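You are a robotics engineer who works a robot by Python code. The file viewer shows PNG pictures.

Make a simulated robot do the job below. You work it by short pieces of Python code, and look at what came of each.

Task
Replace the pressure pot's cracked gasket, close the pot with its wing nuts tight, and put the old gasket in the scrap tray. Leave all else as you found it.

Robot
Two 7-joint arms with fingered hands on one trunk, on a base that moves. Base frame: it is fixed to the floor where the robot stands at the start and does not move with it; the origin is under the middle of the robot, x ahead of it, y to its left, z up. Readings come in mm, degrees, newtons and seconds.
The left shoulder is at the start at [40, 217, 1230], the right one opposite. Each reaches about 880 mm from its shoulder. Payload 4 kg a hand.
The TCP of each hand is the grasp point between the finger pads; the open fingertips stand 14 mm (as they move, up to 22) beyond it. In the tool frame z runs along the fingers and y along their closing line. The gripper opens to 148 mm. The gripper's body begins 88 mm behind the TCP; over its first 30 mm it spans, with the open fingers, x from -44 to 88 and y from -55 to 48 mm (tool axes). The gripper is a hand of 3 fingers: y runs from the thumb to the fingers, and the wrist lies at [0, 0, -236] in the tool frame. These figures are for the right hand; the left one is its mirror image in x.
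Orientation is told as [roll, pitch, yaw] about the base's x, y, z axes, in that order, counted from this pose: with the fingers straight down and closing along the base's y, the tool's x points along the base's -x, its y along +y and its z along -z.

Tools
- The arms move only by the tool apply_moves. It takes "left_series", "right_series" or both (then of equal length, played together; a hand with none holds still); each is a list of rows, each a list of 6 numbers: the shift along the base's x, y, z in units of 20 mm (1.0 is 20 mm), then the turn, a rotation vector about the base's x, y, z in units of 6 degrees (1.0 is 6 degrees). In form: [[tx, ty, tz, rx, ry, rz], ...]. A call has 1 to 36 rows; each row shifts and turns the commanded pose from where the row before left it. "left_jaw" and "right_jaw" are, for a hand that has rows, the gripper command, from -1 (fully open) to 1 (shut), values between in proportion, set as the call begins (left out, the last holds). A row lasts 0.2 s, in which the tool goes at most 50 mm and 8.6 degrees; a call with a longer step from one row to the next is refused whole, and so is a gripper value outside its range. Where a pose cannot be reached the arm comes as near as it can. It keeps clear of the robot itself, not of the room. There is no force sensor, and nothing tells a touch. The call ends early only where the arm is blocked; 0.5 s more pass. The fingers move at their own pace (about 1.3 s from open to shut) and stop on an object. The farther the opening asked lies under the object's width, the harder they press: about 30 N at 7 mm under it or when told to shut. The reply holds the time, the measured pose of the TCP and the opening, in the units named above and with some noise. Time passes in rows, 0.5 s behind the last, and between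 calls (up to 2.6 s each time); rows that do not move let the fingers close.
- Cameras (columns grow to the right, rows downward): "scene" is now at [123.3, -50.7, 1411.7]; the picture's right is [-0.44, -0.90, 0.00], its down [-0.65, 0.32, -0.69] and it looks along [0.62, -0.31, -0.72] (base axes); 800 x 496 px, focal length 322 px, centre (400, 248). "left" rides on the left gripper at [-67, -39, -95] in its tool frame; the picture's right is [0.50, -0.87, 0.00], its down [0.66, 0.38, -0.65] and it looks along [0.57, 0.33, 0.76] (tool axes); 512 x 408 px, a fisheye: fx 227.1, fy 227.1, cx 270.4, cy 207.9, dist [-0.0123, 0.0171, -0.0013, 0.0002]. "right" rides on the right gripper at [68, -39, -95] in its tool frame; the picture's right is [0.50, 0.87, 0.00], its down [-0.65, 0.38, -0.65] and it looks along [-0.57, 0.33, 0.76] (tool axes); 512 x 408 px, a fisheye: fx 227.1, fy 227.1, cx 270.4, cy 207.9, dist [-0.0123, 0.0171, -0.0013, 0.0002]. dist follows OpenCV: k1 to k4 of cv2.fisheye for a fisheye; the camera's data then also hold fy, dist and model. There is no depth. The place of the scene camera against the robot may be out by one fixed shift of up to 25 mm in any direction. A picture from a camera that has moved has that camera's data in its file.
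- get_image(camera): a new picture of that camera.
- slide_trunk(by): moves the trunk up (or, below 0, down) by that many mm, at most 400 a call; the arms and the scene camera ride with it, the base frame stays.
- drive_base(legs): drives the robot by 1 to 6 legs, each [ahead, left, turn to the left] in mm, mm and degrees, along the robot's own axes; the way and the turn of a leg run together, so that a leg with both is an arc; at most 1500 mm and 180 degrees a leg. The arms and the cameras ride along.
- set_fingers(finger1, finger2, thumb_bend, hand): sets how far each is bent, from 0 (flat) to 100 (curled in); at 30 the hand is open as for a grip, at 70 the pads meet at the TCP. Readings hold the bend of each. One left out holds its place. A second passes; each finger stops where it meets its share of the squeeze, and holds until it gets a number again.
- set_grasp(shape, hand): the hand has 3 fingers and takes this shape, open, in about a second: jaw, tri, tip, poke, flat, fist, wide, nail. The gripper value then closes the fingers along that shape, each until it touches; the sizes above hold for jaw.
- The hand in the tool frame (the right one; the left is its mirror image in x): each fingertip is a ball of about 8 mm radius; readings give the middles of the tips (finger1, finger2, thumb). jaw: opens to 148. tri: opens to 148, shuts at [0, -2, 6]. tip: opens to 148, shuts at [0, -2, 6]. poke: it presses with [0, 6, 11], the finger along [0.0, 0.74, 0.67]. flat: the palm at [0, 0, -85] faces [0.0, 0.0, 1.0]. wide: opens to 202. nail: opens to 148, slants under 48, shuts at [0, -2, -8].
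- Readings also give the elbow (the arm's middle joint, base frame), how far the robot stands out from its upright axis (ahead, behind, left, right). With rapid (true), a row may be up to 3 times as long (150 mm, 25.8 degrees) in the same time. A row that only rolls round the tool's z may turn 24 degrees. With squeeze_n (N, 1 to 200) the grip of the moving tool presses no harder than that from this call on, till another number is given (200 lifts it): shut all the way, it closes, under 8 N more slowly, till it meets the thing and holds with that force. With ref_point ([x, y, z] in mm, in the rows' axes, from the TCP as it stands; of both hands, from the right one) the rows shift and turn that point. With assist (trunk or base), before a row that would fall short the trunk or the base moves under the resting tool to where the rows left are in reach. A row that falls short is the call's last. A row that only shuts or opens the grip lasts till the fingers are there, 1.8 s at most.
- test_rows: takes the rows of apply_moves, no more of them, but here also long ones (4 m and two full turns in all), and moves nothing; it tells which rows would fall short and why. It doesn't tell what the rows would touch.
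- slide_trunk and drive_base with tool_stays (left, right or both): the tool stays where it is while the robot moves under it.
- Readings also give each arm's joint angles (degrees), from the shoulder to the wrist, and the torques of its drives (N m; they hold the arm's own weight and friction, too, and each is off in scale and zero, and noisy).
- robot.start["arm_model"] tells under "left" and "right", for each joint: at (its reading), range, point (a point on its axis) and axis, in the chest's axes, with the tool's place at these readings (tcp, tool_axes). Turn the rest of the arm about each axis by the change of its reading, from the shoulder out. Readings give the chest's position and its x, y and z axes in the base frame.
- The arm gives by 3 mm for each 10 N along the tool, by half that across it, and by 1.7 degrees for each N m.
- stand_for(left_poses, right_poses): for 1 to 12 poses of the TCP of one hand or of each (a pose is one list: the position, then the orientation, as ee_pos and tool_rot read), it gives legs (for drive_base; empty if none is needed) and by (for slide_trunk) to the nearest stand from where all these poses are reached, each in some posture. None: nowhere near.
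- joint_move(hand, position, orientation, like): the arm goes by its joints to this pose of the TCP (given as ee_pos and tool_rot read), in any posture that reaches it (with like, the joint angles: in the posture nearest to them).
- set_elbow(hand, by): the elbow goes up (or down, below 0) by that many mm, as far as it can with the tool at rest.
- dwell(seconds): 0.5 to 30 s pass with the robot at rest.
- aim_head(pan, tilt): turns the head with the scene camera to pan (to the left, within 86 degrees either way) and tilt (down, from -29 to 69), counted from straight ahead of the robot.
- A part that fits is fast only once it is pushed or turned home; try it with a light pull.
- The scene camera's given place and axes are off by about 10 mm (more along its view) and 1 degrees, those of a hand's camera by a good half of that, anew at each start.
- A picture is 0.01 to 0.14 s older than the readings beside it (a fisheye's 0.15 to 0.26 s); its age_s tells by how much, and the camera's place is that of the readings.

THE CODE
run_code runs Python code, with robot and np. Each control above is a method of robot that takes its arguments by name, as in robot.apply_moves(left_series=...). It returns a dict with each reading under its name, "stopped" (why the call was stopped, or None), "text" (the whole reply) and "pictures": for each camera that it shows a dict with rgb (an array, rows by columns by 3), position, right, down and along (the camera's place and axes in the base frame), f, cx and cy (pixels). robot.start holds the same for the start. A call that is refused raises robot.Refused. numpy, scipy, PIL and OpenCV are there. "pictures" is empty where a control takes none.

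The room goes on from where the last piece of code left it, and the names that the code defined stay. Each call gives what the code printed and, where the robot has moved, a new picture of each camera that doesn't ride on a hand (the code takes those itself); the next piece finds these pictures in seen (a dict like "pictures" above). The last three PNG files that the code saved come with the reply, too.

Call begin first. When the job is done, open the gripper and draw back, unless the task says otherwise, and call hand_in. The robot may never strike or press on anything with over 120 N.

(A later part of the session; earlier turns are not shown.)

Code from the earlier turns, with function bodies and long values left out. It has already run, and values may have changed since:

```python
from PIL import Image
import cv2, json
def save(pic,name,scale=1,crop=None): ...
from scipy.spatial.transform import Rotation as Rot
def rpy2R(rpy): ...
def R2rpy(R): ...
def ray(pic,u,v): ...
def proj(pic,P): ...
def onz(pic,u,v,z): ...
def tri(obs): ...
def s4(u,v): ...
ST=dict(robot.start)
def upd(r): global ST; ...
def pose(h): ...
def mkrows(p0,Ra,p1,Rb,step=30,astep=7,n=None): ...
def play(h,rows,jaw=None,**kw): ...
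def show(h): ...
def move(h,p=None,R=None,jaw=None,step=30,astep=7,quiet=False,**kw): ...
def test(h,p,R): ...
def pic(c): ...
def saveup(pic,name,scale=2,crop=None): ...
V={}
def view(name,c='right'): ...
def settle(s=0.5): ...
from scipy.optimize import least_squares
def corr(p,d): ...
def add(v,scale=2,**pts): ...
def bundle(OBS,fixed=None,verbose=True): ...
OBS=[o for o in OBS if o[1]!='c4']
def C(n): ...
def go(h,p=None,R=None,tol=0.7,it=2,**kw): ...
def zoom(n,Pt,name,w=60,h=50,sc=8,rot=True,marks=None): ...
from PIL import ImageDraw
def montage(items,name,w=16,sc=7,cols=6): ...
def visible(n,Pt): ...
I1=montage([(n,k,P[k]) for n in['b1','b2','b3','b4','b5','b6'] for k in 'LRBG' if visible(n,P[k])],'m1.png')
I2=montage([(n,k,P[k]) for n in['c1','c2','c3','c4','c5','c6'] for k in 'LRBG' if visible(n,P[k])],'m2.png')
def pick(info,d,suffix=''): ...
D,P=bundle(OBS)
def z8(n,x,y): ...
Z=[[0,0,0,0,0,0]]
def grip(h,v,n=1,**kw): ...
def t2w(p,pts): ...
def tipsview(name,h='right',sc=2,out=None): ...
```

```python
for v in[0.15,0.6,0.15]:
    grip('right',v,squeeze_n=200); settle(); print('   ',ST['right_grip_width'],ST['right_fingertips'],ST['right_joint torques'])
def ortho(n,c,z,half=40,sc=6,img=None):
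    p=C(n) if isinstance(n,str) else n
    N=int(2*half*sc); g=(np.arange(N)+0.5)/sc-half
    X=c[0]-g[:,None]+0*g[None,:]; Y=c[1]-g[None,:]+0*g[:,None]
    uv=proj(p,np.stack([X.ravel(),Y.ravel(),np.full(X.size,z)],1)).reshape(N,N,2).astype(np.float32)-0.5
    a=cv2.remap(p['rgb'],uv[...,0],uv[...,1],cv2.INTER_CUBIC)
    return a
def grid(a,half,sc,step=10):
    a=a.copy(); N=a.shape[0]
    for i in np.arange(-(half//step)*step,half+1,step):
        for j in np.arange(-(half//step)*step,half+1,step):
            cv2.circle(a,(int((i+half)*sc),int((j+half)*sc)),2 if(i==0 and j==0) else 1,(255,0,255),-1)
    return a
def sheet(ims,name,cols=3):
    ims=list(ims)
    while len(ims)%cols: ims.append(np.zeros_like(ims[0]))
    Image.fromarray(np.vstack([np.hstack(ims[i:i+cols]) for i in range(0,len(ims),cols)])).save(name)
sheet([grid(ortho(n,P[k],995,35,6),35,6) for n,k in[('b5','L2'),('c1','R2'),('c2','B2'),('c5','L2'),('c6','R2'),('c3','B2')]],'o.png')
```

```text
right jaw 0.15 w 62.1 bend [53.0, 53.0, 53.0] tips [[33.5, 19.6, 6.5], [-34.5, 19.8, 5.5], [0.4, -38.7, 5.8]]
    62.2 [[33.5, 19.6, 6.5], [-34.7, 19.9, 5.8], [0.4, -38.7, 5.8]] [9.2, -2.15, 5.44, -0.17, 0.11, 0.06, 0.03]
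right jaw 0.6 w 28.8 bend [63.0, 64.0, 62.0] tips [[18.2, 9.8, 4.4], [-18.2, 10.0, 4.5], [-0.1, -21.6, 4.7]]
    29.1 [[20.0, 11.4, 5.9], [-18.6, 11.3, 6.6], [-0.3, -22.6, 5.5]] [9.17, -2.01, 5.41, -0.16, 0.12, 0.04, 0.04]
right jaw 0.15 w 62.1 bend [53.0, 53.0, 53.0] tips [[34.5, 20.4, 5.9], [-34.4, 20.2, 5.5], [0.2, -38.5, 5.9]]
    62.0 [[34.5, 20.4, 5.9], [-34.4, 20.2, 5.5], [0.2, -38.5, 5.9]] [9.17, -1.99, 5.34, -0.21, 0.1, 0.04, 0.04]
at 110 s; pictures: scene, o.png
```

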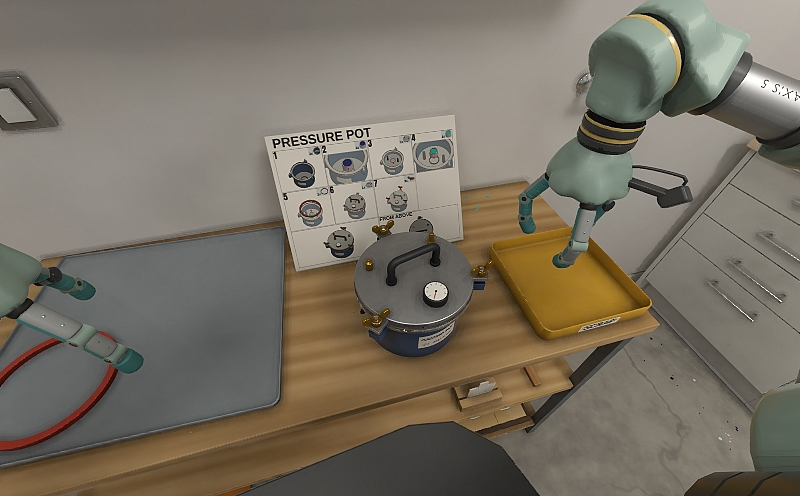

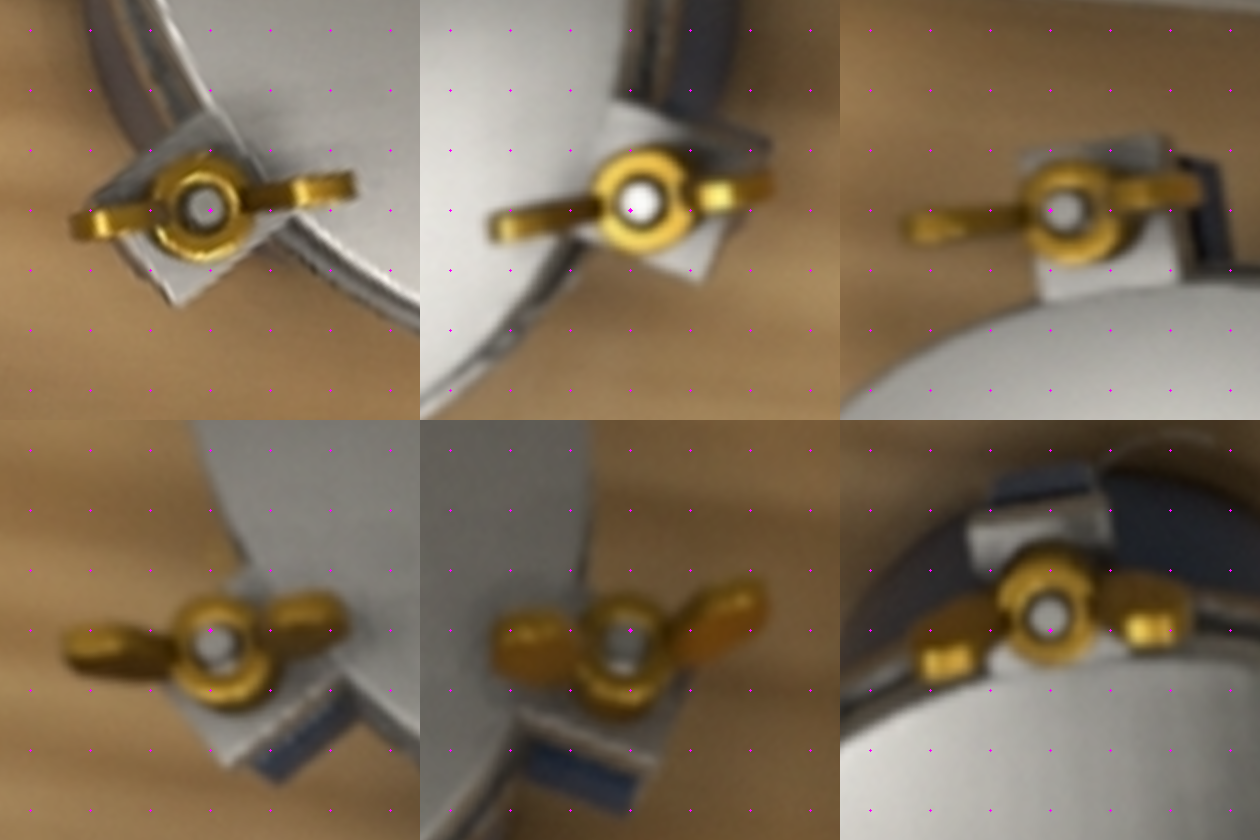

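```python
NR=P['R2'].copy(); NL=P['L2'].copy(); NB=P['B2'].copy()
def rel(h,d=(0,0,0),rz=0,n=1,jaw=None,**kw):
    return play(h,[list(np.array(d,float)/20/n)+[0,0,rz/6/n]]*n,jaw,**kw)
def st(h):
    print('%s p %s r %s w %.1f tips %s tq %s'%(h[0],np.array(ST[h+'_ee_pos']),np.array(ST[h+'_tool_rot']),ST[h+'_grip_width'],np.array(ST[h+'_fingertips']).ravel(),ST[h+'_joint torques']))
go('right',[NR[0],NR[1],1040],[0,0,39])
go('right',[NR[0],NR[1],1002],[0,0,39],step=12)
view('t3'); save(V['t3'],'t3.png',2); st('right')
for i in range(8):
    rel('right',(0,0,-1.5)); st('right')
```

```text
right pos [ 613.5 -378.3 1039.9] rot [ 0.2 -0.1 39. ] w 62.0 q [  92.4   60.9  -83.7  118.2 -125.4  119.    68.1] t 112.8
right pos [ 614.5 -375.7 1000.1] rot [ 0.2  0.4 39. ] w 62.0 q [  86.9   60.3  -84.5  118.3 -127.7  114.5   70.9] t 115.3
r p [ 614.5 -375.7 1000.1] r [ 0.2  0.4 39. ] w 62.0 tips [ 34.5  20.4   5.9 -34.4  20.2   5.5   0.2 -38.5   5.9] tq [12.19, 0.16, 5.67, 0.54, 0.04, 0.04, 0.02]
r p [ 614.6 -376.1 1000.7] r [ 0.2  0.5 38.8] w 62.0 tips [ 34.5  20.4   5.9 -34.4  20.2   5.5   0.2 -38.5   5.9] tq [11.92, 0.17, 5.68, 0.53, 0.01, -0.06, 0.08]
r p [ 614.6 -376.1  997.4] r [ 0.2  0.4 39. ] w 62.0 tips [ 34.5  20.4   5.9 -34.4  20.2   5.5   0.2 -38.5   5.9] tq [11.72, 1.08, 5.81, 1.2, 0.03, -0.04, 0.08]
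r p [ 614.5 -376.6  997.2] r [ 0.1  0.4 38.8] w 62.4 tips [ 34.5  20.4   5.9 -34.5  19.9   6.    0.2 -38.5   5.9] tq [11.2, 1.24, 5.61, 0.62, 0.07, 0.02, 0.01]
r p [ 614.6 -375.   998.2] r [ 0.2  0.2 39. ] w 62.3 tips [ 34.5  20.4   5.9 -33.9  20.6   5.6   0.2 -38.5   5.9] tq [10.27, 0.71, 4.73, 0.58, 0.11, 0.14, 0.08]
r p [ 614.9 -374.9  997.9] r [ 0.2  0.  39.1] w 62.3 tips [ 34.5  20.4   5.9 -33.4  20.6   4.5   0.2 -38.5   5.9] tq [9.35, 1.51, 3.83, 0.65, 0.01, 0.25, 0.03]
r p [ 615.5 -374.1  996.1] r [ 0.4 -0.4 39. ] w 62.7 tips [ 34.5  20.4   5.9 -33.4  19.4   4.5   0.2 -38.5   5.9] tq [7.99, 1.61, 2.79, 0.58, 0.01, 0.28, 0.05]
r p [ 615.1 -374.1  996.2] r [ 0.5 -0.6 39. ] w 62.3 tips [ 34.5  20.4   5.9 -34.6  19.3   4.5   0.2 -38.5   5.9] tq [6.85, 0.55, 1.83, 0.41, -0.13, 0.21, 0.02]
r p [ 615.6 -373.2  998.5] r [ 0.5 -0.8 39. ] w 61.5 tips [ 34.5  20.4   5.9 -33.6  19.1   6.5   0.2 -38.5   5.9] tq [5.77, 1.3, 1.11, 0.35, -0.12, 0.25, 0.02]
at 119 s; pictures: scene, t3.png
```

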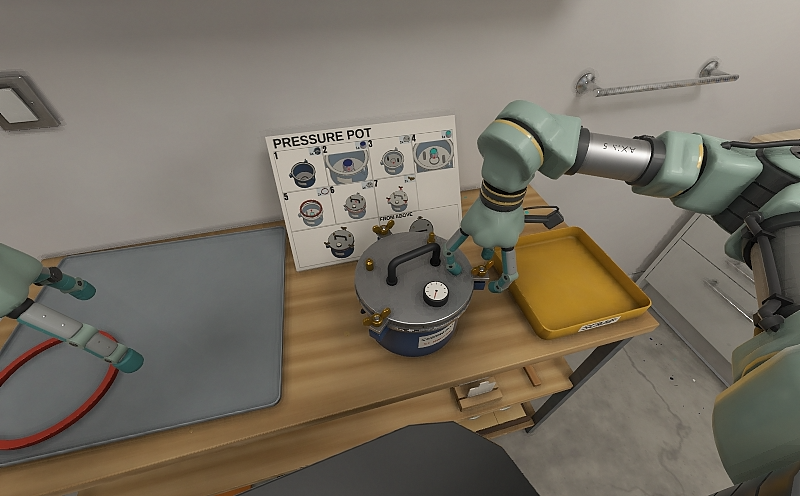

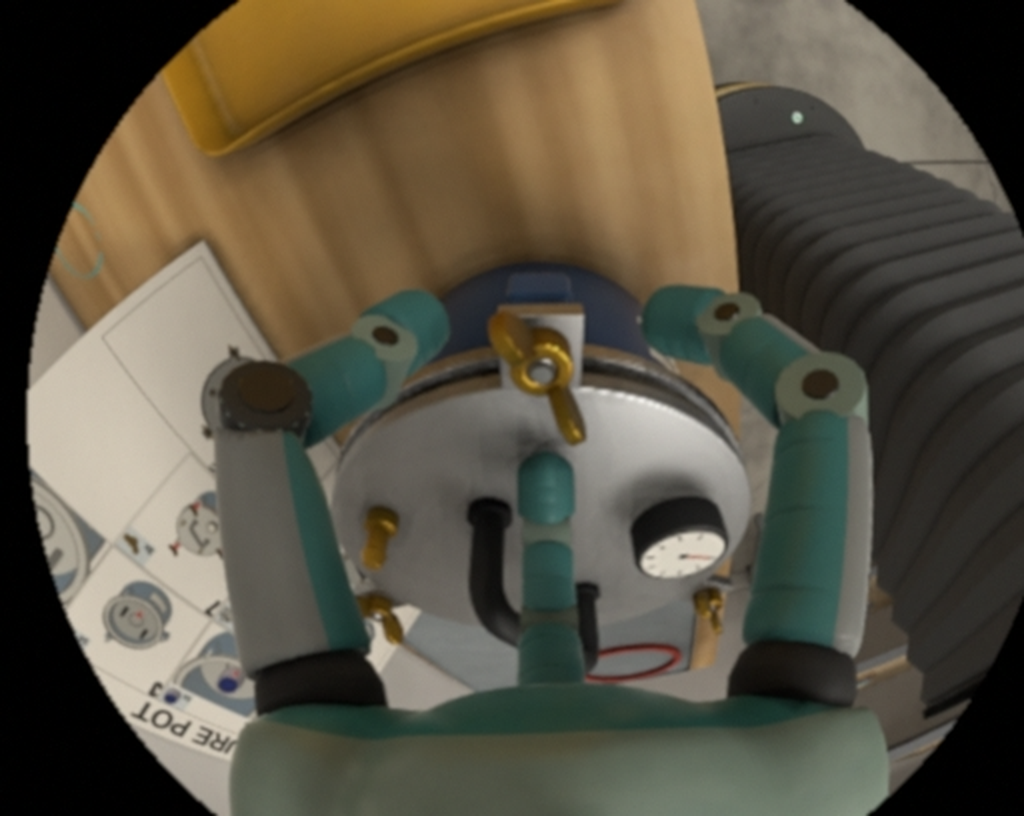

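```python
rel('right',(0,0,40),n=3)
CMD={h:list(pose(h)) for h in('left','right')}; LOG={'left':[],'right':[]}
def play(h,rows,jaw=None,**kw):
    r=None
    for i in range(0,len(rows),36):
        rr=[[float(x) for x in row] for row in rows[i:i+36]]
        a={h+'_series':rr}
        if jaw is not None: a[h+'_jaw']=float(jaw)
        r=upd(robot.apply_moves(**a,**kw))
        for row in rr:
            CMD[h][0]=CMD[h][0]+20*np.array(row[:3]); CMD[h][1]=Rot.from_rotvec(6*np.array(row[3:]),degrees=True).as_matrix()@CMD[h][1]
        e=err(h); LOG[h].append(e)
        if r.get('stopped') or np.linalg.norm(e[:3])>15 or np.linalg.norm(e[3:])>10:
            print('!! off',h,e,[l for l in r['text'].split('\n') if ':' not in l[:30] or 'short' in l]); r['bad']=True; break
    return r
def err(h):
    p,R=pose(h); return np.r_[p-CMD[h][0],Rot.from_matrix(R@CMD[h][1].T).as_rotvec(degrees=True)]
def resync(h,n=None):
    e=np.mean(LOG[h][-n:] if n else LOG[h],0) if LOG[h] else err(h)
    CMD[h][0]=CMD[h][0]+e[:3]; CMD[h][1]=Rot.from_rotvec(e[3:],degrees=True).as_matrix()@CMD[h][1]; LOG[h].clear(); print('resync',h,np.round(e,2).tolist())
def yawof(h): return R2rpy(CMD[h][1])[2]
def st(h):
    print('%s cmd %s yaw %.1f err %s w %.1f tips %s tq %s q7 %.0f'%(h[0],CMD[h][0],yawof(h),err(h),ST[h+'_grip_width'],np.array(ST[h+'_fingertips']).ravel(),ST[h+'_joint torques'],ST[h+'_joint angles'][6]))
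def go(h,p=None,R=None,jaw=None,step=30,astep=7,quiet=False,**kw):
    p0,Ra=CMD[h]
    if p is None:p=p0
    if R is None:R=Ra
    elif np.shape(R)==(): R=rpy2R([0,0,R])
    elif np.shape(R)==(3,): R=rpy2R(R)
    r=play(h,mkrows(p0,Ra,p,R,step,astep),jaw,**kw)
    if not quiet: st(h)
    if r.get('bad'): raise RuntimeError('move off')
    return r
def roll(h,deg,per=20,dz=0,jaw=None,**kw):
    n=int(np.ceil(abs(deg)/per)); ax=-CMD[h][1][:,2]
    if dz!=0 and abs(deg)/n>8.4: n=int(np.ceil(abs(deg)/8.4))
    return play(h,[list(ax*dz/20/n)+list(ax*deg/6/n)]*n,jaw,**kw)
for i in range(5):
    rel('right',(0,0,8)); print(err('right')); rel('right',(0,0,-8)); print(err('right'))
print(np.std(LOG['right'],0)); resync('right')
go('right',[NR[0],NR[1],1030],39)
for a in[60,60,60,-60,-60,-60]:
    roll('right',a); st('right')
```

```text
[ 0.1 -0.9 -0.9 -0.  -0.1  0. ]
[ 0.2  0.1 -0.3  0.1 -0.1  0.2]
[-0.4 -0.8 -1.4 -0.  -0.3  0. ]
[ 0.8 -0.6  0.9  0.1 -0.2  0.2]
[-0.3 -0.8  1.2  0.  -0.2  0. ]
[ 0.6 -0.3  0.2  0.  -0.2  0. ]
[ 0.3 -1.6  1.   0.  -0.2  0. ]
[-1.5 -0.3  0.   0.1 -0.2  0.1]
[-1.5  0.1  0.9  0.1 -0.2  0. ]
[ 0.2  0.5 -0.4 -0.  -0.1  0.2]
[0.8 0.6 0.8 0.1 0.1 0.1]
resync right [-0.15, -0.46, 0.12, 0.05, -0.18, 0.07]
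r cmd [ 613.8 -378.1 1030. ] yaw 39.0 err [ 0.1  0.1 -0.1  0.2 -0.1  0.4] w 62.2 tips [ 34.5  20.4   5.9 -33.7  19.9   5.9   0.2 -38.5   5.9] tq [11.62, -0.22, 5.6, 0.27, 0.02, -0.06, 0.08] q7 68
r cmd [ 613.8 -378.1 1030. ] yaw 99.0 err [ 0.7 -0.1  1.2  0.1  0.1  0.1] w 62.2 tips [ 34.5  20.4   5.9 -33.7  19.9   5.9   0.2 -38.5   5.9] tq [12.61, -1.48, 5.81, 0.63, 0.1, 0.06, -0.01] q7 11
r cmd [ 613.8 -378.1 1030. ] yaw 159.0 err [ 1.5 -1.8  1.6 -0.1  0.3  0. ] w 62.2 tips [ 34.5  20.4   5.9 -33.7  19.9   5.9   0.2 -38.5   5.9] tq [11.95, -1.8, 5.8, -0.1, 0.12, -0.08, -0.01] q7 -46
r cmd [ 613.8 -378.1 1030. ] yaw -141.0 err [-0.1  1.3  0.4 -0.1  0.1  0.5] w 62.2 tips [ 34.5  20.4   5.9 -33.7  19.9   5.9   0.2 -38.5   5.9] tq [12.35, -2.49, 5.74, 0.16, 0.02, -0.09, 0.01] q7 -105
r cmd [ 613.8 -378.1 1030. ] yaw 159.0 err [ 0.2  0.2  0.1  0.2  0.3 -0. ] w 62.2 tips [ 34.5  20.4   5.9 -33.7  19.9   5.9   0.2 -38.5   5.9] tq [11.84, -2.34, 6.02, -0.07, 0.04, 0.07, 0.08] q7 -47
r cmd [ 613.8 -378.1 1030. ] yaw 99.0 err [-0.   0.5  0.5  0.1  0.2 -0.1] w 62.2 tips [ 34.5  20.4   5.9 -33.7  19.9   5.9   0.2 -38.5   5.9] tq [11.76, -1.7, 5.95, 0.11, -0.03, 0.08, 0.07] q7 12
r cmd [ 613.8 -378.1 1030. ] yaw 39.0 err [ 0.5  0.7  0.6 -0.1  0.2 -0.1] w 62.2 tips [ 34.5  20.4   5.9 -33.7  19.9   5.9   0.2 -38.5   5.9] tq [12.7, -0.49, 5.97, 0.17, -0.02, 0.11, 0.05] q7 69
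at 135 s; pictures: scene
```

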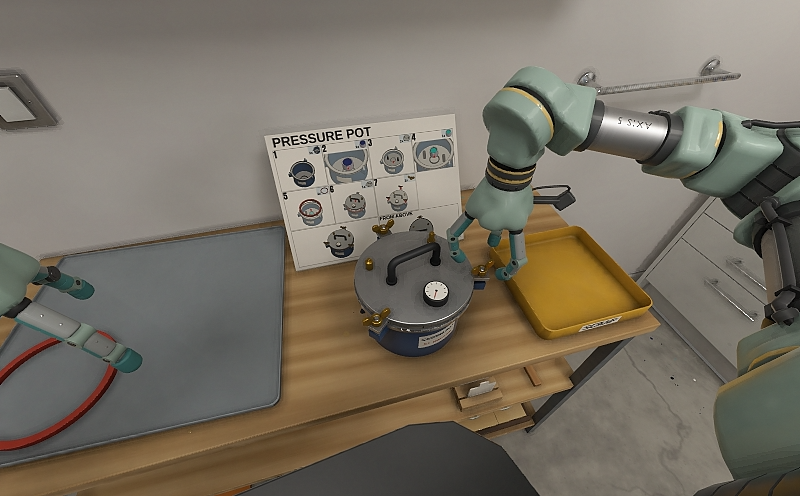

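```python
MOUNT={}
for c,ns in(('right',['c1','c2','c3','c4','c5','c6']),('left',['b1','b2','b3','b4','b5','b6'])):
    ts=[V[n]['tR'].T@(V[n]['position']-V[n]['tp']) for n in ns]
    Rs=[V[n]['tR'].T@np.array([V[n]['right'],V[n]['down'],V[n]['along']]).T for n in ns]
    MOUNT[c]=(np.mean(ts,0),Rot.from_matrix(Rs).mean().as_matrix()); print(c,MOUNT[c][0],np.std(ts,0))
def view(name,c='right',cmd=True):
    r=robot.get_image(camera=c); p=dict(r['pictures'][c]); p['cam']=c
    if c!='scene':
        p['tp'],p['tR']=(CMD[c][0].copy(),CMD[c][1].copy()) if cmd else pose(c)
        if cmd:
            p['position']=p['tp']+p['tR']@MOUNT[c][0]; p['right'],p['down'],p['along']=(p['tR']@MOUNT[c][1]).T
    V[name]=p; return p
def centre_views(h,Pt,yaws,z,pref):
    go(h,[Pt[0],Pt[1],z],yaws[0],step=15,quiet=True); ns=[]
    for i,y in enumerate(yaws):
        if i: roll(h,y-yaws[i-1])
        view(pref+str(i),h); ns.append(pref+str(i))
    return ns
ns=centre_views('right',NR,[39,99,159,219],1008,'R')
I=montage([(n,'R3',NR) for n in ns],'m1.png',w=20,sc=8,cols=4)
```

```text
right [ 67.9 -38.4 -94.4] [0.6 0.7 0.8]
left [-67.3 -37.8 -94.9] [0.9 0.9 0.6]
at 139 s; pictures: scene, m1.png
```

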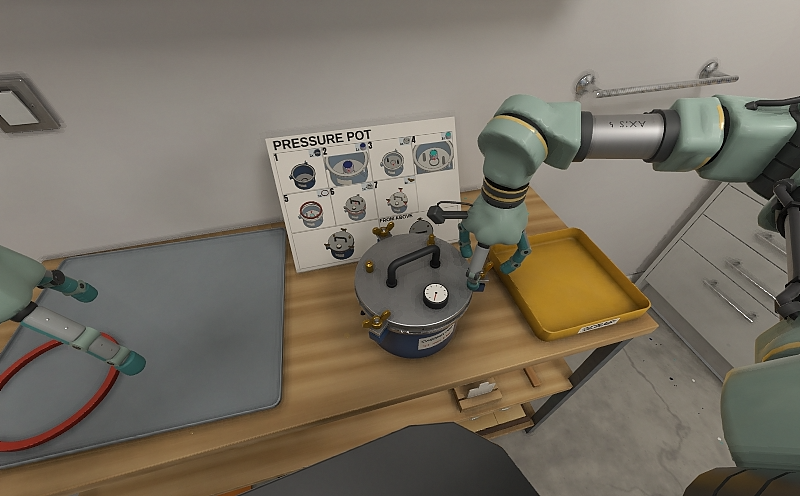

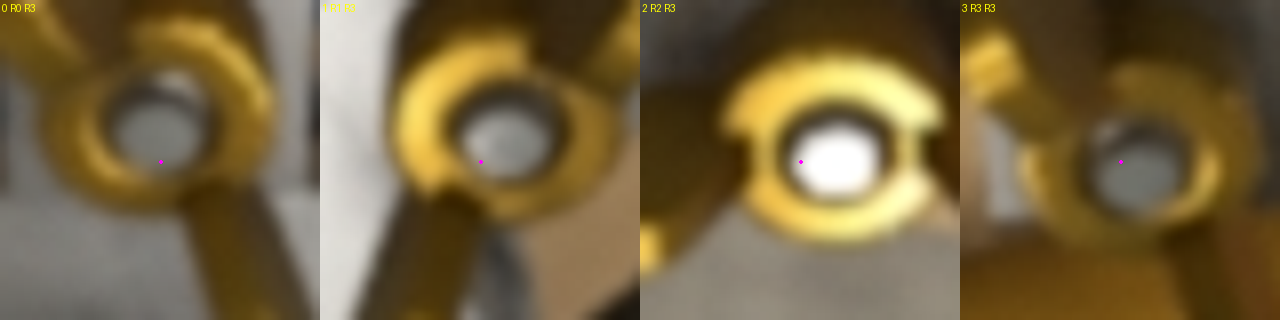

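```python
pick(I,{0:(157,134),1:(507,141),2:(836,160),3:(1135,175)})
def fitc(I,k):
    ob=[o for o in OBS if o[1]==k]
    p0=tri([(C(v),x,y) for v,_,x,y in ob]); print('tri',p0)
    def res(x): return np.ravel([proj(C(v),x[:3]+V[v]['tR']@(np.array([.5,.866,0])*x[3]))[0]-[a,b] for v,_,a,b in ob])
    s=least_squares(res,np.r_[p0[0],0]); print('fit',np.round(s.x,2).tolist(),res(s.x)); return s.x[:3]
fitc(I,'R3')
I=montage([(n,k,P[k]) for n in ns for k in['G2','L2','B2'] ],'m1.png')
```

```text
tri (array([ 613.6, -380.5,  988.5]), [0.4, 0.5, 0.4, 0.6])
fit [613.72, -380.21, 988.46, 0.53] [ 0.2  0.  -0.1 -0.3 -0.2  0.   0.1  0.2]
at 139 s; pictures: m1.png
```

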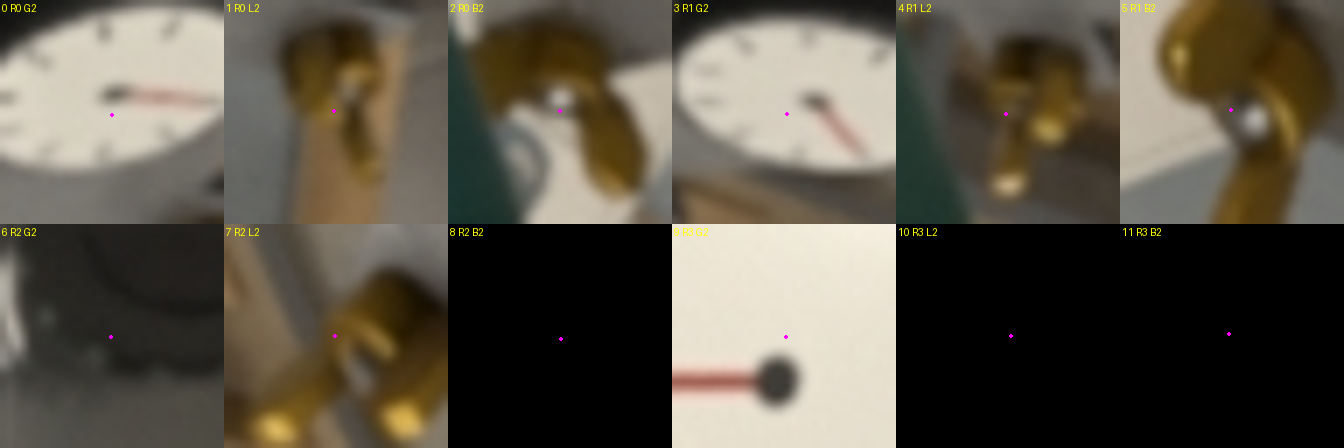

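```python
NR=np.array([613.7,-380.3,988.5])
roll('right',99-219)
go('right',[NR[0],NR[1],999],99,step=5)
view('g0')
grip('right',1,squeeze_n=20); settle(); st('right')
view('g1')
def hz(n,name=None,sc=5,box=(200,130,345,250)):
    a=np.array(Image.fromarray(V[n]['rgb']).crop(box).resize(((box[2]-box[0])*sc,(box[3]-box[1])*sc),Image.BICUBIC))
    cv2.putText(a,n,(5,20),cv2.FONT_HERSHEY_SIMPLEX,0.6,(255,255,0),1)
    return a
sheet([hz('g0'),hz('g1')],'g.png',2)
```

```text
r cmd [ 613.7 -380.3  999. ] yaw 99.0 err [-1.7  0.3  1.4  0.2 -0.1  0.2] w 62.2 tips [ 34.5  20.4   5.9 -33.7  19.9   5.9   0.2 -38.5   5.9] tq [11.66, -0.74, 5.78, 0.4, 0.09, -0.07, 0.0] q7 13
right jaw 1 w 15.6 bend [66.0, 65.0, 65.0] tips [[10.7, 8.6, 7.6], [-14.6, 8.6, 6.4], [0.0, -18.6, 6.7]]
r cmd [ 613.7 -380.3  999. ] yaw 99.0 err [-0.6 -0.1  1.2  0.2  0.   0.1] w 16.5 tips [  9.3   7.2   6.  -13.    6.9   3.9   0.4 -15.4   5.5] tq [12.33, -1.02, 6.7, 1.13, 0.27, -0.5, 0.01] q7 13
at 145 s; pictures: scene, g.png
```

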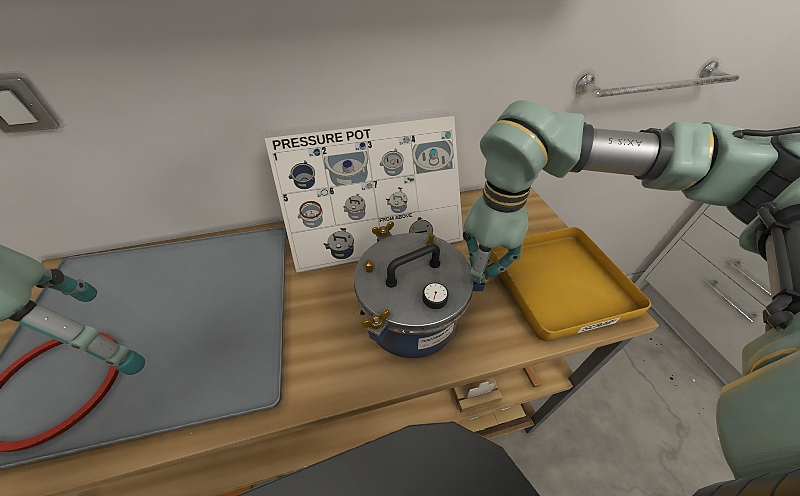

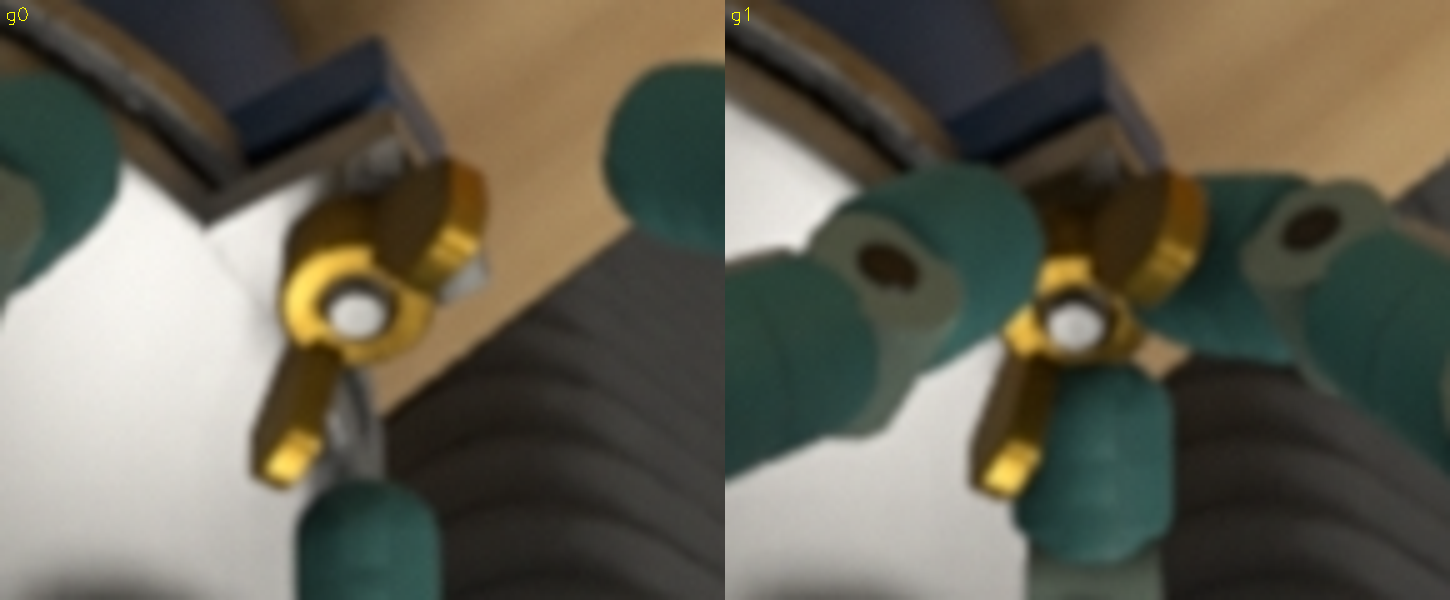

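```python
ims=[]
for i in range(6):
    roll('right',6,per=3); st('right')
    if i in(1,3,5): view('g%d'%(i+2)); ims.append(hz('g%d'%(i+2),sc=3))
sheet(ims,'g.png',3)
```

```text
r cmd [ 613.7 -380.3  999. ] yaw 105.0 err [-0.3  0.1  1.7  0.3  0.1 -0.1] w 16.5 tips [  9.7   7.2   5.6 -13.    6.9   3.9   0.4 -15.4   5.5] tq [12.84, -1.06, 6.65, 1.51, 0.37, -0.24, -0.02] q7 7
r cmd [ 613.7 -380.3  999. ] yaw 111.0 err [-2.3  0.   3.6 -0.1  0.1  0.3] w 15.6 tips [  7.6   6.9   4.4  -9.6   4.9   2.8   0.4 -10.7   2.6] tq [11.01, -2.39, 4.86, 0.23, -0.17, -0.94, 0.04] q7 1
r cmd [ 613.7 -380.3  999. ] yaw 117.0 err [-2.6 -1.2  4.2 -0.   0.1  0.1] w 14.6 tips [  6.4   7.1   4.3 -10.7   3.9   2.3   0.4 -10.7   2.6] tq [11.41, -2.69, 5.24, 0.3, -0.32, -1.11, 0.01] q7 -4
r cmd [ 613.7 -380.3  999. ] yaw 123.0 err [-2.1 -1.4  4.2 -0.1 -0.1 -0.2] w 14.4 tips [  4.8   8.2   4.2 -10.8   2.9   3.7   0.2 -10.7   2.1] tq [10.04, -2.85, 4.58, 1.51, 0.3, -1.22, -0.09] q7 -10
r cmd [ 613.7 -380.3  999. ] yaw 129.0 err [-1.1 -2.4  4.3  0.3 -0.1 -0.2] w 14.3 tips [  4.4   8.6   3.4 -11.3   3.2   3.7   0.2 -10.7   2.1] tq [9.7, -3.88, 4.26, 2.01, 0.58, -0.83, -0.22] q7 -16
r cmd [ 613.7 -380.3  999. ] yaw 135.0 err [ 2.2 -3.1  3.9  0.2 -0.5 -0.4] w 14.3 tips [  2.5  10.3   3.1 -13.3   2.1   3.4   0.2 -10.7   2.1] tq [9.0, -3.35, 3.84, 1.88, 1.02, -0.97, -0.25] q7 -22
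at 151 s; pictures: scene, g.png
```

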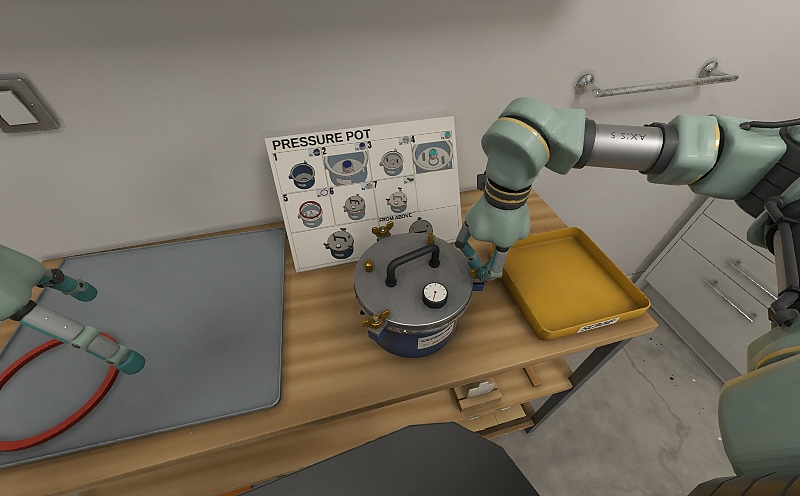

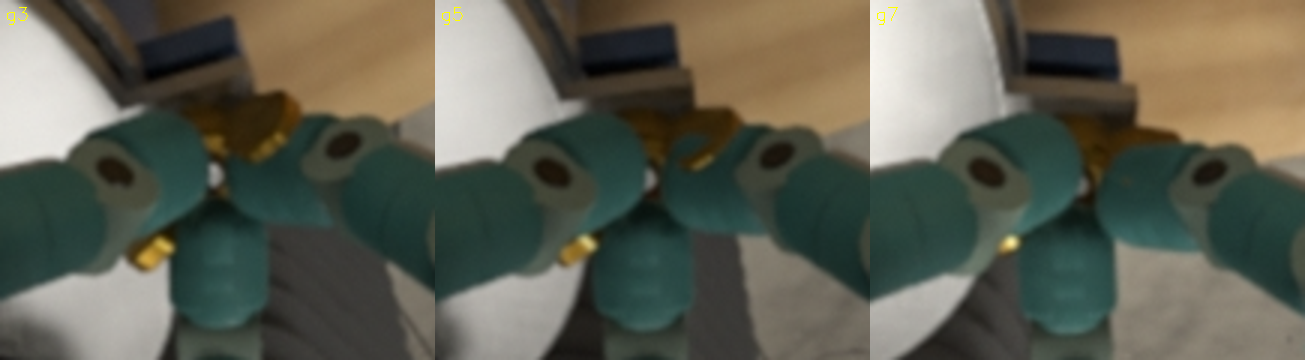

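```python
roll('right',-18,per=6); st('right')
grip('right',0.15); 
go('right',[NR[0],NR[1],1008],99,step=5)
view('g8')
sheet([hz('R1'),hz('g8')],'g.png',2)
```

```text
r cmd [ 613.7 -380.3  999. ] yaw 117.0 err [-1.3 -0.7  3.  -0.1 -0.   0.4] w 14.3 tips [  6.3   8.3   3.8 -10.3   4.2   4.8   0.2 -10.7   2.1] tq [9.14, -1.91, 4.8, 0.07, -0.2, -1.33, 0.2] q7 -5
right jaw 0.15 w 64.2 bend [53.0, 53.0, 53.0] tips [[34.8, 19.6, 6.1], [-34.4, 20.0, 5.4], [0.2, -40.2, 5.3]]
r cmd [ 613.7 -380.3 1008. ] yaw 99.0 err [ 1.3 -0.2  1.8  0.4 -0.   0.4] w 63.4 tips [ 34.8  19.6   6.1 -34.4  20.    5.4  -0.2 -38.5   6.2] tq [11.72, -0.5, 5.89, 0.79, -0.01, -0.09, 0.08] q7 12
at 154 s; pictures: scene, g.png
```

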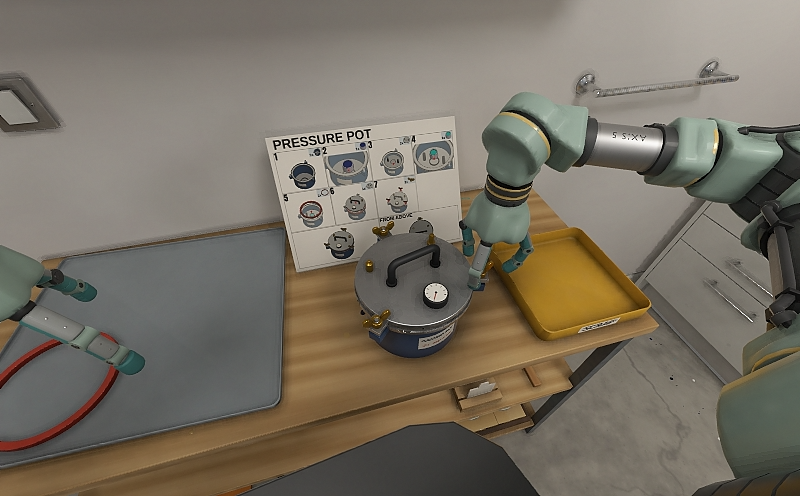

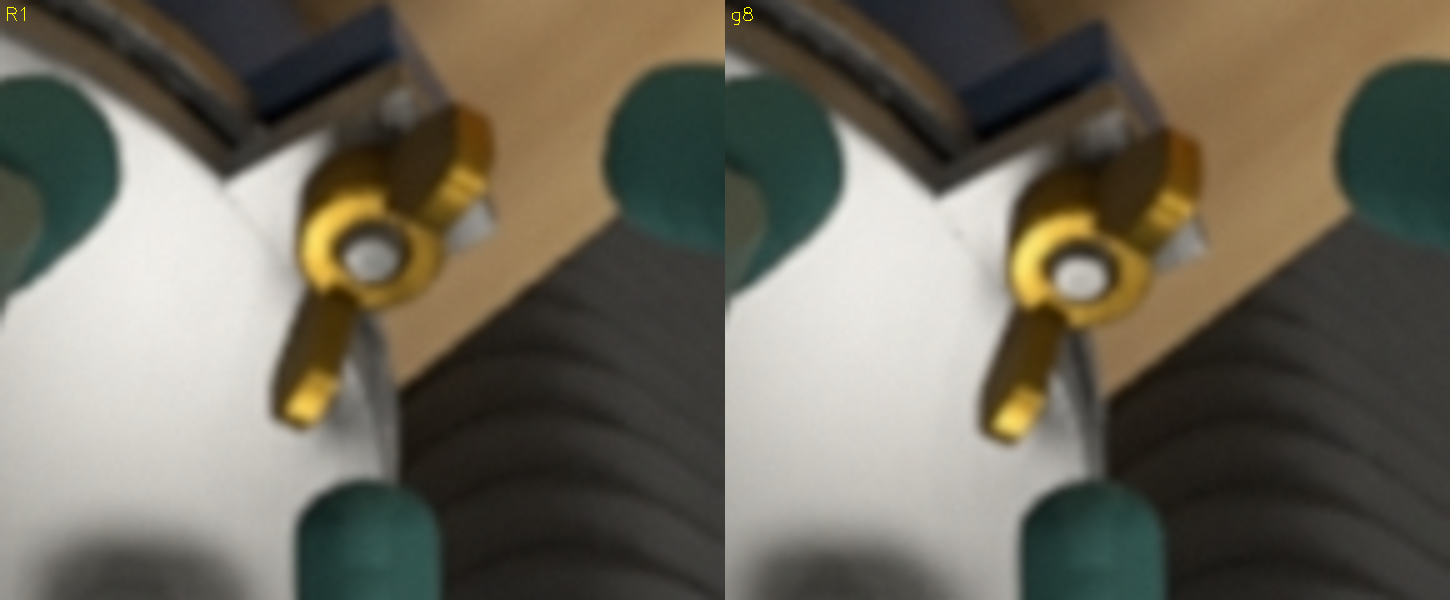

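```python
def plane(n,c,e1,e2,half=30,sc=10):
    p=C(n); N=int(2*half*sc); g=(np.arange(N)+0.5)/sc-half
    Pts=np.array(c)+g[None,:,None]*np.array(e1)-g[:,None,None]*np.array(e2)
    uv=proj(p,Pts.reshape(-1,3)).reshape(N,N,2).astype(np.float32)-0.5
    return grid(cv2.remap(p['rgb'],uv[...,0],uv[...,1],cv2.INTER_CUBIC),half,sc,5)
hd=lambda a:np.array([np.cos(np.radians(a)),np.sin(np.radians(a)),0])
sheet([plane('b3',P['L2'],hd(-81),[0,0,1]),plane('R2',NR,hd(99),[0,0,1])],'g.png',2)
```

```text
at 154 s; pictures: g.png
```

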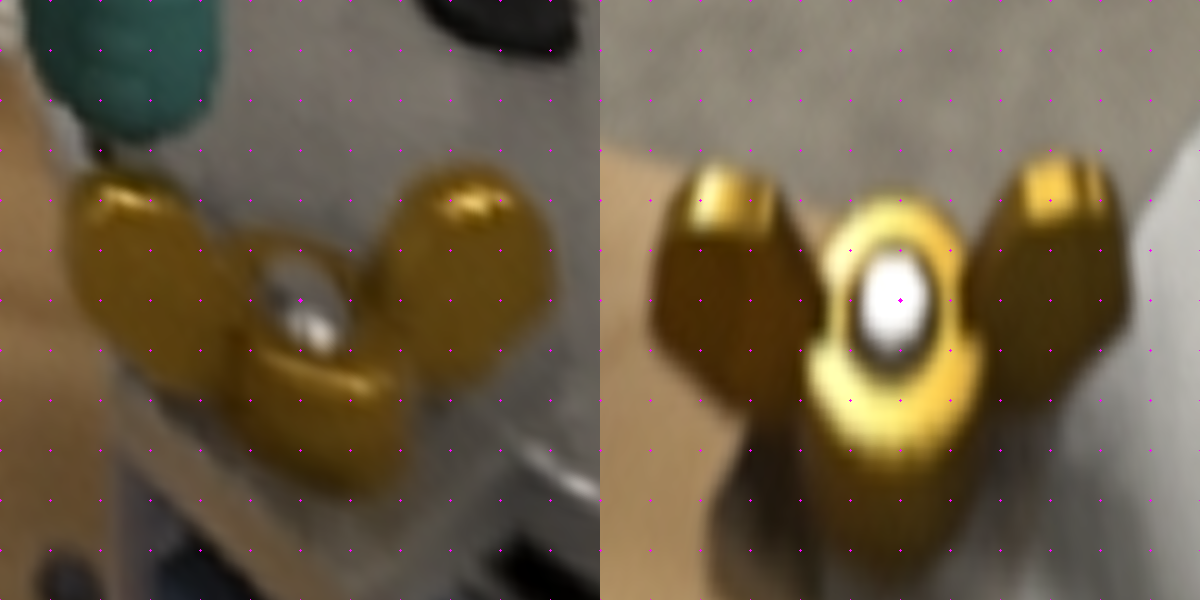

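```python
def path(h,poses,jaw=None,**kw):
    p0,Ra=CMD[h]; rows=[]
    for p,R in poses:
        if np.shape(R)==(): R=rpy2R([0,0,R])
        rows.append(list((np.array(p)-p0)/20)+list(Rot.from_matrix(R@Ra.T).as_rotvec(degrees=True)/6)); p0,Ra=np.array(p,float),R
    return play(h,rows,jaw,**kw)
OFF=11.8
def sp_pos(N,psi,z): 
    q=np.array([N[0],N[1],z])-OFF*hd(psi+90); return q
def sp_turn(h,N,a,b,z0,z1=None,per=4):
    z1=z0 if z1 is None else z1
    n=int(np.ceil(abs(b-a)/per))
    return path(h,[(sp_pos(N,a+(b-a)*i/n,z0+(z1-z0)*i/n),a+(b-a)*i/n) for i in range(1,n+1)])
I=montage([('g8','R',NR),('g0','R',NR)],'m1.png',w=20,sc=8,cols=2)
go('right',[NR[0],NR[1],1030],99,step=10)
roll('right',-60)
grip('right',0.576,squeeze_n=200); settle()
go('right',sp_pos(NR,39,1030),39)
go('right',sp_pos(NR,39,999.5),39,step=8)
view('h0')
sp_turn('right',NR,39,66,999.5); st('right'); view('h1')
sheet([hz('h0'),hz('h1')],'g.png',2)
```

```text
r cmd [ 613.7 -380.3 1030. ] yaw 99.0 err [ 0.4  0.1  0.7  0.4 -0.   0.4] w 63.4 tips [ 34.8  19.6   6.1 -34.4  20.    5.4  -0.2 -38.5   6.2] tq [12.55, -1.27, 5.87, 0.18, 0.12, 0.08, 0.0] q7 10
right jaw 0.576 w 30.9 bend [62.0, 63.0, 62.0] tips [[19.7, 12.1, 4.6], [-19.4, 11.5, 5.8], [-0.3, -21.9, 6.5]]
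r cmd [ 621.1 -389.5 1030. ] yaw 39.0 err [-0.7 -0.5  0.6  0.1  0.1  0.2] w 31.0 tips [ 21.3  11.8   5.5 -20.5  10.7   5.7   0.1 -23.2   5.6] tq [11.82, -0.44, 5.97, 0.86, 0.01, -0.05, 0.07] q7 66
r cmd [ 621.1 -389.5  999.5] yaw 39.0 err [-1.4  1.6  1.6  0.   0.1  0.2] w 31.0 tips [ 21.3  11.8   5.5 -20.5  10.7   5.7   0.1 -23.2   5.6] tq [11.84, 0.34, 5.8, 0.63, 0.02, -0.07, 0.06] q7 68
r cmd [ 624.5 -385.1  999.5] yaw 66.0 err [ 0.3  0.8  0.5 -0.1 -0.2  0.3] w 31.0 tips [ 21.3  11.8   5.5 -20.5  10.7   5.7   0.1 -23.2   5.6] tq [12.86, -0.12, 5.72, 1.08, 0.08, -0.05, 0.0] q7 43
at 162 s; pictures: scene, m1.png, g.png
```

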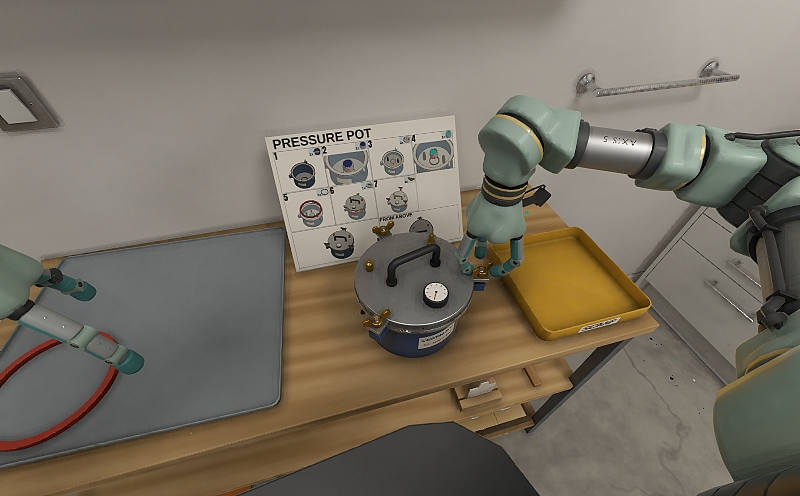

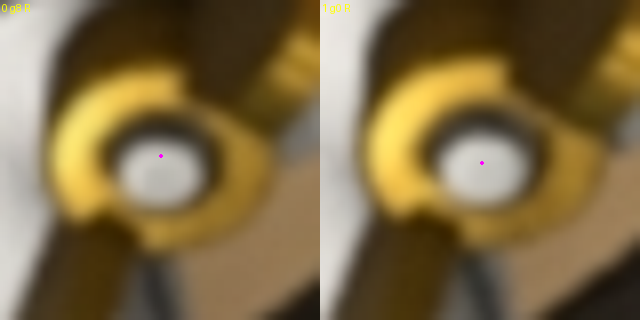

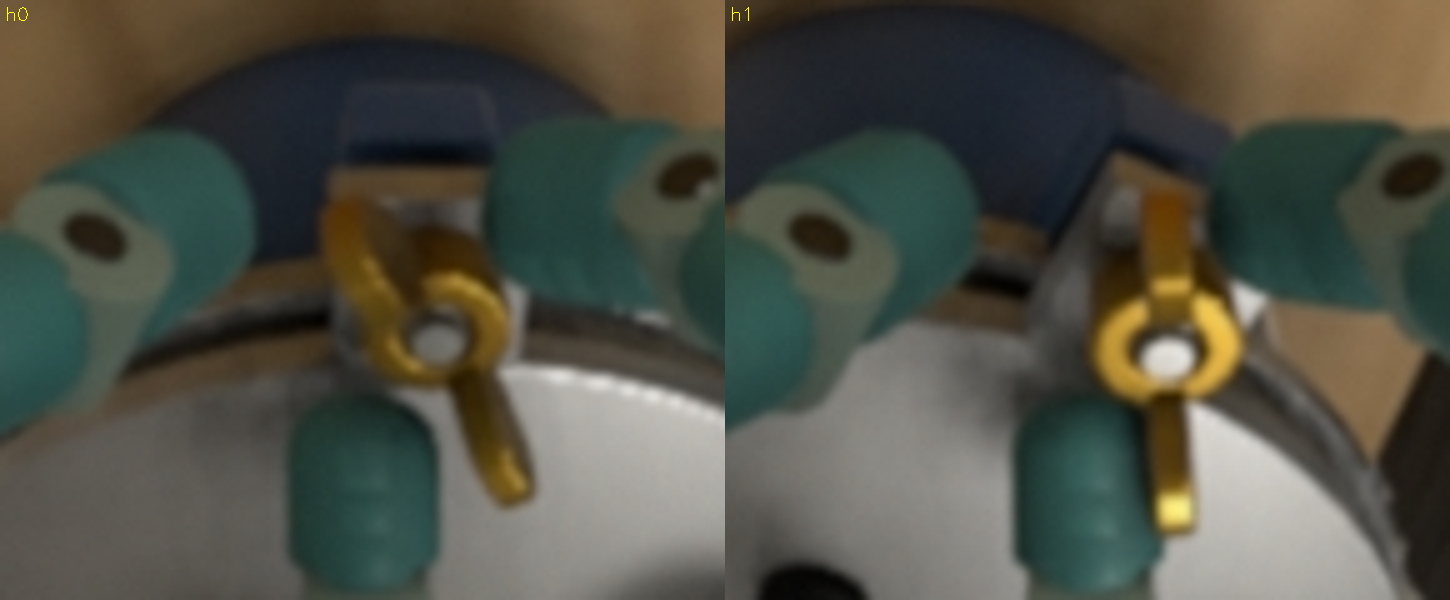

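```python
ims=[];a=66
for i in range(8):
    sp_turn('right',NR,a,a+5,999.5,per=2.5); a+=5; st('right')
    view('h%d'%(i+2)); ims.append(hz('h%d'%(i+2),sc=2,box=(200,125,360,265)))
    if abs(ST['right_joint torques'][6])>1.0: break
sheet(ims,'g.png',4)
```

```text
r cmd [ 624.9 -384.1  999.5] yaw 71.0 err [ 0.7  0.4  0.7  0.  -0.   0.1] w 31.3 tips [ 21.3  11.8   5.5 -21.4  11.    6.3   0.1 -23.2   5.6] tq [11.9, -0.32, 5.58, 1.27, 0.26, 0.11, -0.03] q7 38
r cmd [ 625.1 -383.2  999.5] yaw 76.0 err [-0.4  1.3  0.3  0.   0.1 -0. ] w 31.5 tips [ 21.1  12.9   6.9 -21.4  11.    6.3   0.1 -23.2   5.6] tq [12.63, -0.31, 5.34, 0.73, 0.26, 0.1, -0.05] q7 34
r cmd [ 625.4 -382.1  999.5] yaw 81.0 err [-0.3  1.8  0.9 -0.1  0.1  0.1] w 31.9 tips [ 21.2  13.8   5.9 -21.3  10.4   5.    0.1 -23.2   5.6] tq [11.96, -0.54, 5.46, 1.24, 0.38, 0.21, -0.08] q7 29
r cmd [ 625.5 -381.1  999.5] yaw 86.0 err [ 1.1  1.   2.6  0.1 -0.1 -0.3] w 30.7 tips [ 20.9  14.7   5.9 -21.2   8.8   6.2   0.1 -23.2   5.6] tq [11.4, 0.32, 5.25, 1.59, 0.48, 0.15, -0.23] q7 25
r cmd [ 625.5 -380.1  999.5] yaw 91.0 err [-0.9  0.4 -0.1  0.1  0.2  0.2] w 30.7 tips [ 17.5   5.2   3.8 -19.1  19.2   6.1   0.1 -23.2   5.6] tq [13.09, -0.43, 5.93, 0.96, 0.09, -0.04, -0.02] q7 19
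r cmd [ 625.4 -379.1  999.5] yaw 96.0 err [-1.2 -0.7  0.7  0.1  0.1  0.3] w 31.0 tips [ 20.7  11.5   6.2 -20.6  12.    6.3   0.1 -23.2   5.6] tq [12.44, -0.41, 5.74, 0.69, 0.16, 0.02, 0.0] q7 15
r cmd [ 625.3 -378.   999.5] yaw 101.0 err [ 0.   0.8  0.2  0.  -0.1  0.3] w 31.0 tips [ 20.7  11.5   6.2 -20.6  12.    6.3   0.1 -23.2   5.6] tq [12.86, 0.13, 5.7, 0.83, 0.01, -0.09, 0.07] q7 10
r cmd [ 625.  -377.   999.5] yaw 106.0 err [ 0.6  1.3 -0.1 -0.1 -0.1  0.3] w 31.0 tips [ 20.7  11.5   6.2 -20.6  12.    6.3   0.1 -23.2   5.6] tq [12.4, -0.88, 5.76, 0.56, 0.05, -0.05, 0.0] q7 6
at 170 s; pictures: scene, g.png
```

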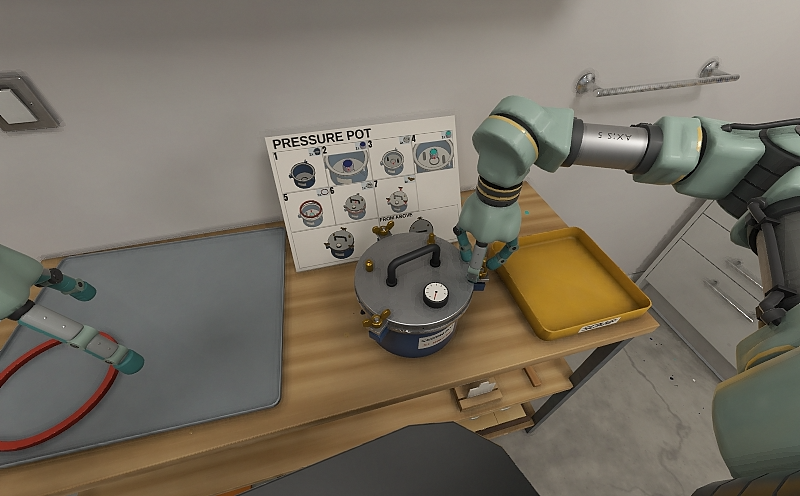

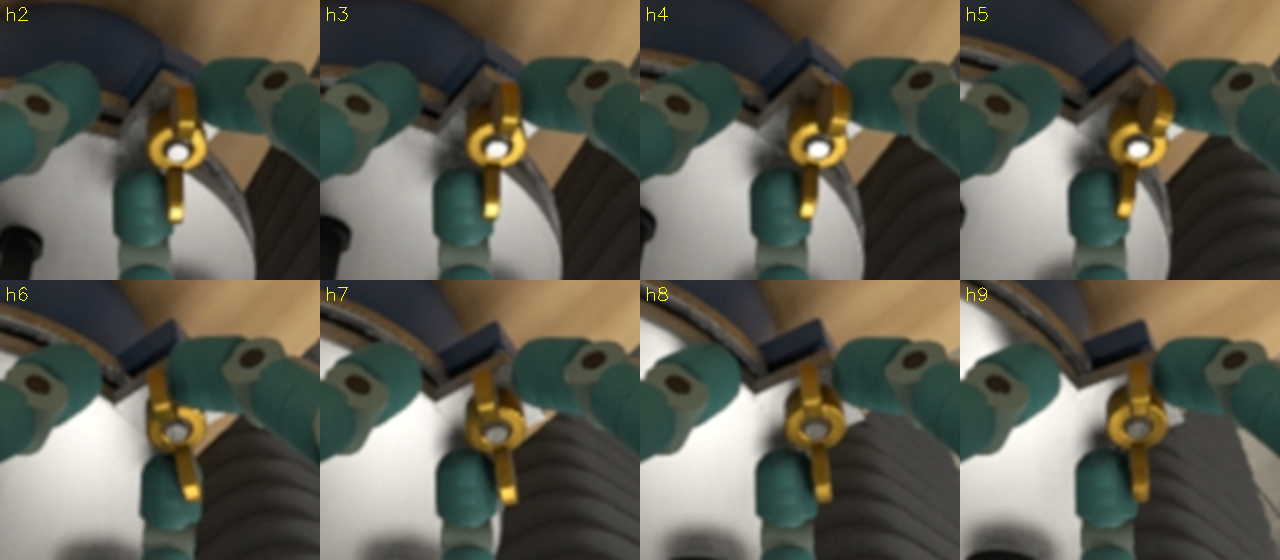

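```python
sp_turn('right',NR,106,249,999.5,1000,per=7); st('right'); view('i0')
sp_turn('right',NR,249,235,1000,per=7)
go('right',sp_pos(NR,235,1030),235,step=15,quiet=True)
def sp_back(h,N,a,b,z):
    roll(h,b-a,per=23); go(h,sp_pos(N,b,z),b,quiet=True)
sp_back('right',NR,235,39,1030)
go('right',sp_pos(NR,39,1000.5),39,step=12); view('i1')
sp_turn('right',NR,39,249,1000.5,1001,per=7); st('right'); view('i2')
sheet([hz('i0'),hz('h0'),hz('i2'),hz('i1')],'g.png',2)
```

```text
r cmd [ 602.7 -376.1 1000. ] yaw -111.0 err [0.4 1.3 0.8 0.  0.1 0.1] w 31.1 tips [ 20.7  11.5   6.2 -20.6  12.    6.3   0.1 -23.2   5.6] tq [11.63, -3.08, 4.77, 0.93, 0.56, 0.39, -0.02] q7 -130
r cmd [ 621.1 -389.5 1000.5] yaw 39.0 err [ 1.6  0.7 -0.8  0.2 -0.2  0.5] w 30.9 tips [ 19.7  12.    5.8 -19.6  12.    6.5   0.1 -23.2   5.6] tq [12.25, 1.11, 5.93, 0.64, 0.12, 0.03, 0.0] q7 68
r cmd [ 602.7 -376.1 1001. ] yaw -111.0 err [ 0.8  0.5 -0.1 -0.   0.2  0.2] w 31.4 tips [ 19.7  12.    5.8 -20.4  11.7   6.6   0.1 -23.2   5.6] tq [11.69, -1.65, 4.76, 1.04, 0.5, 0.49, -0.03] q7 -130
at 188 s; pictures: scene, g.png
```

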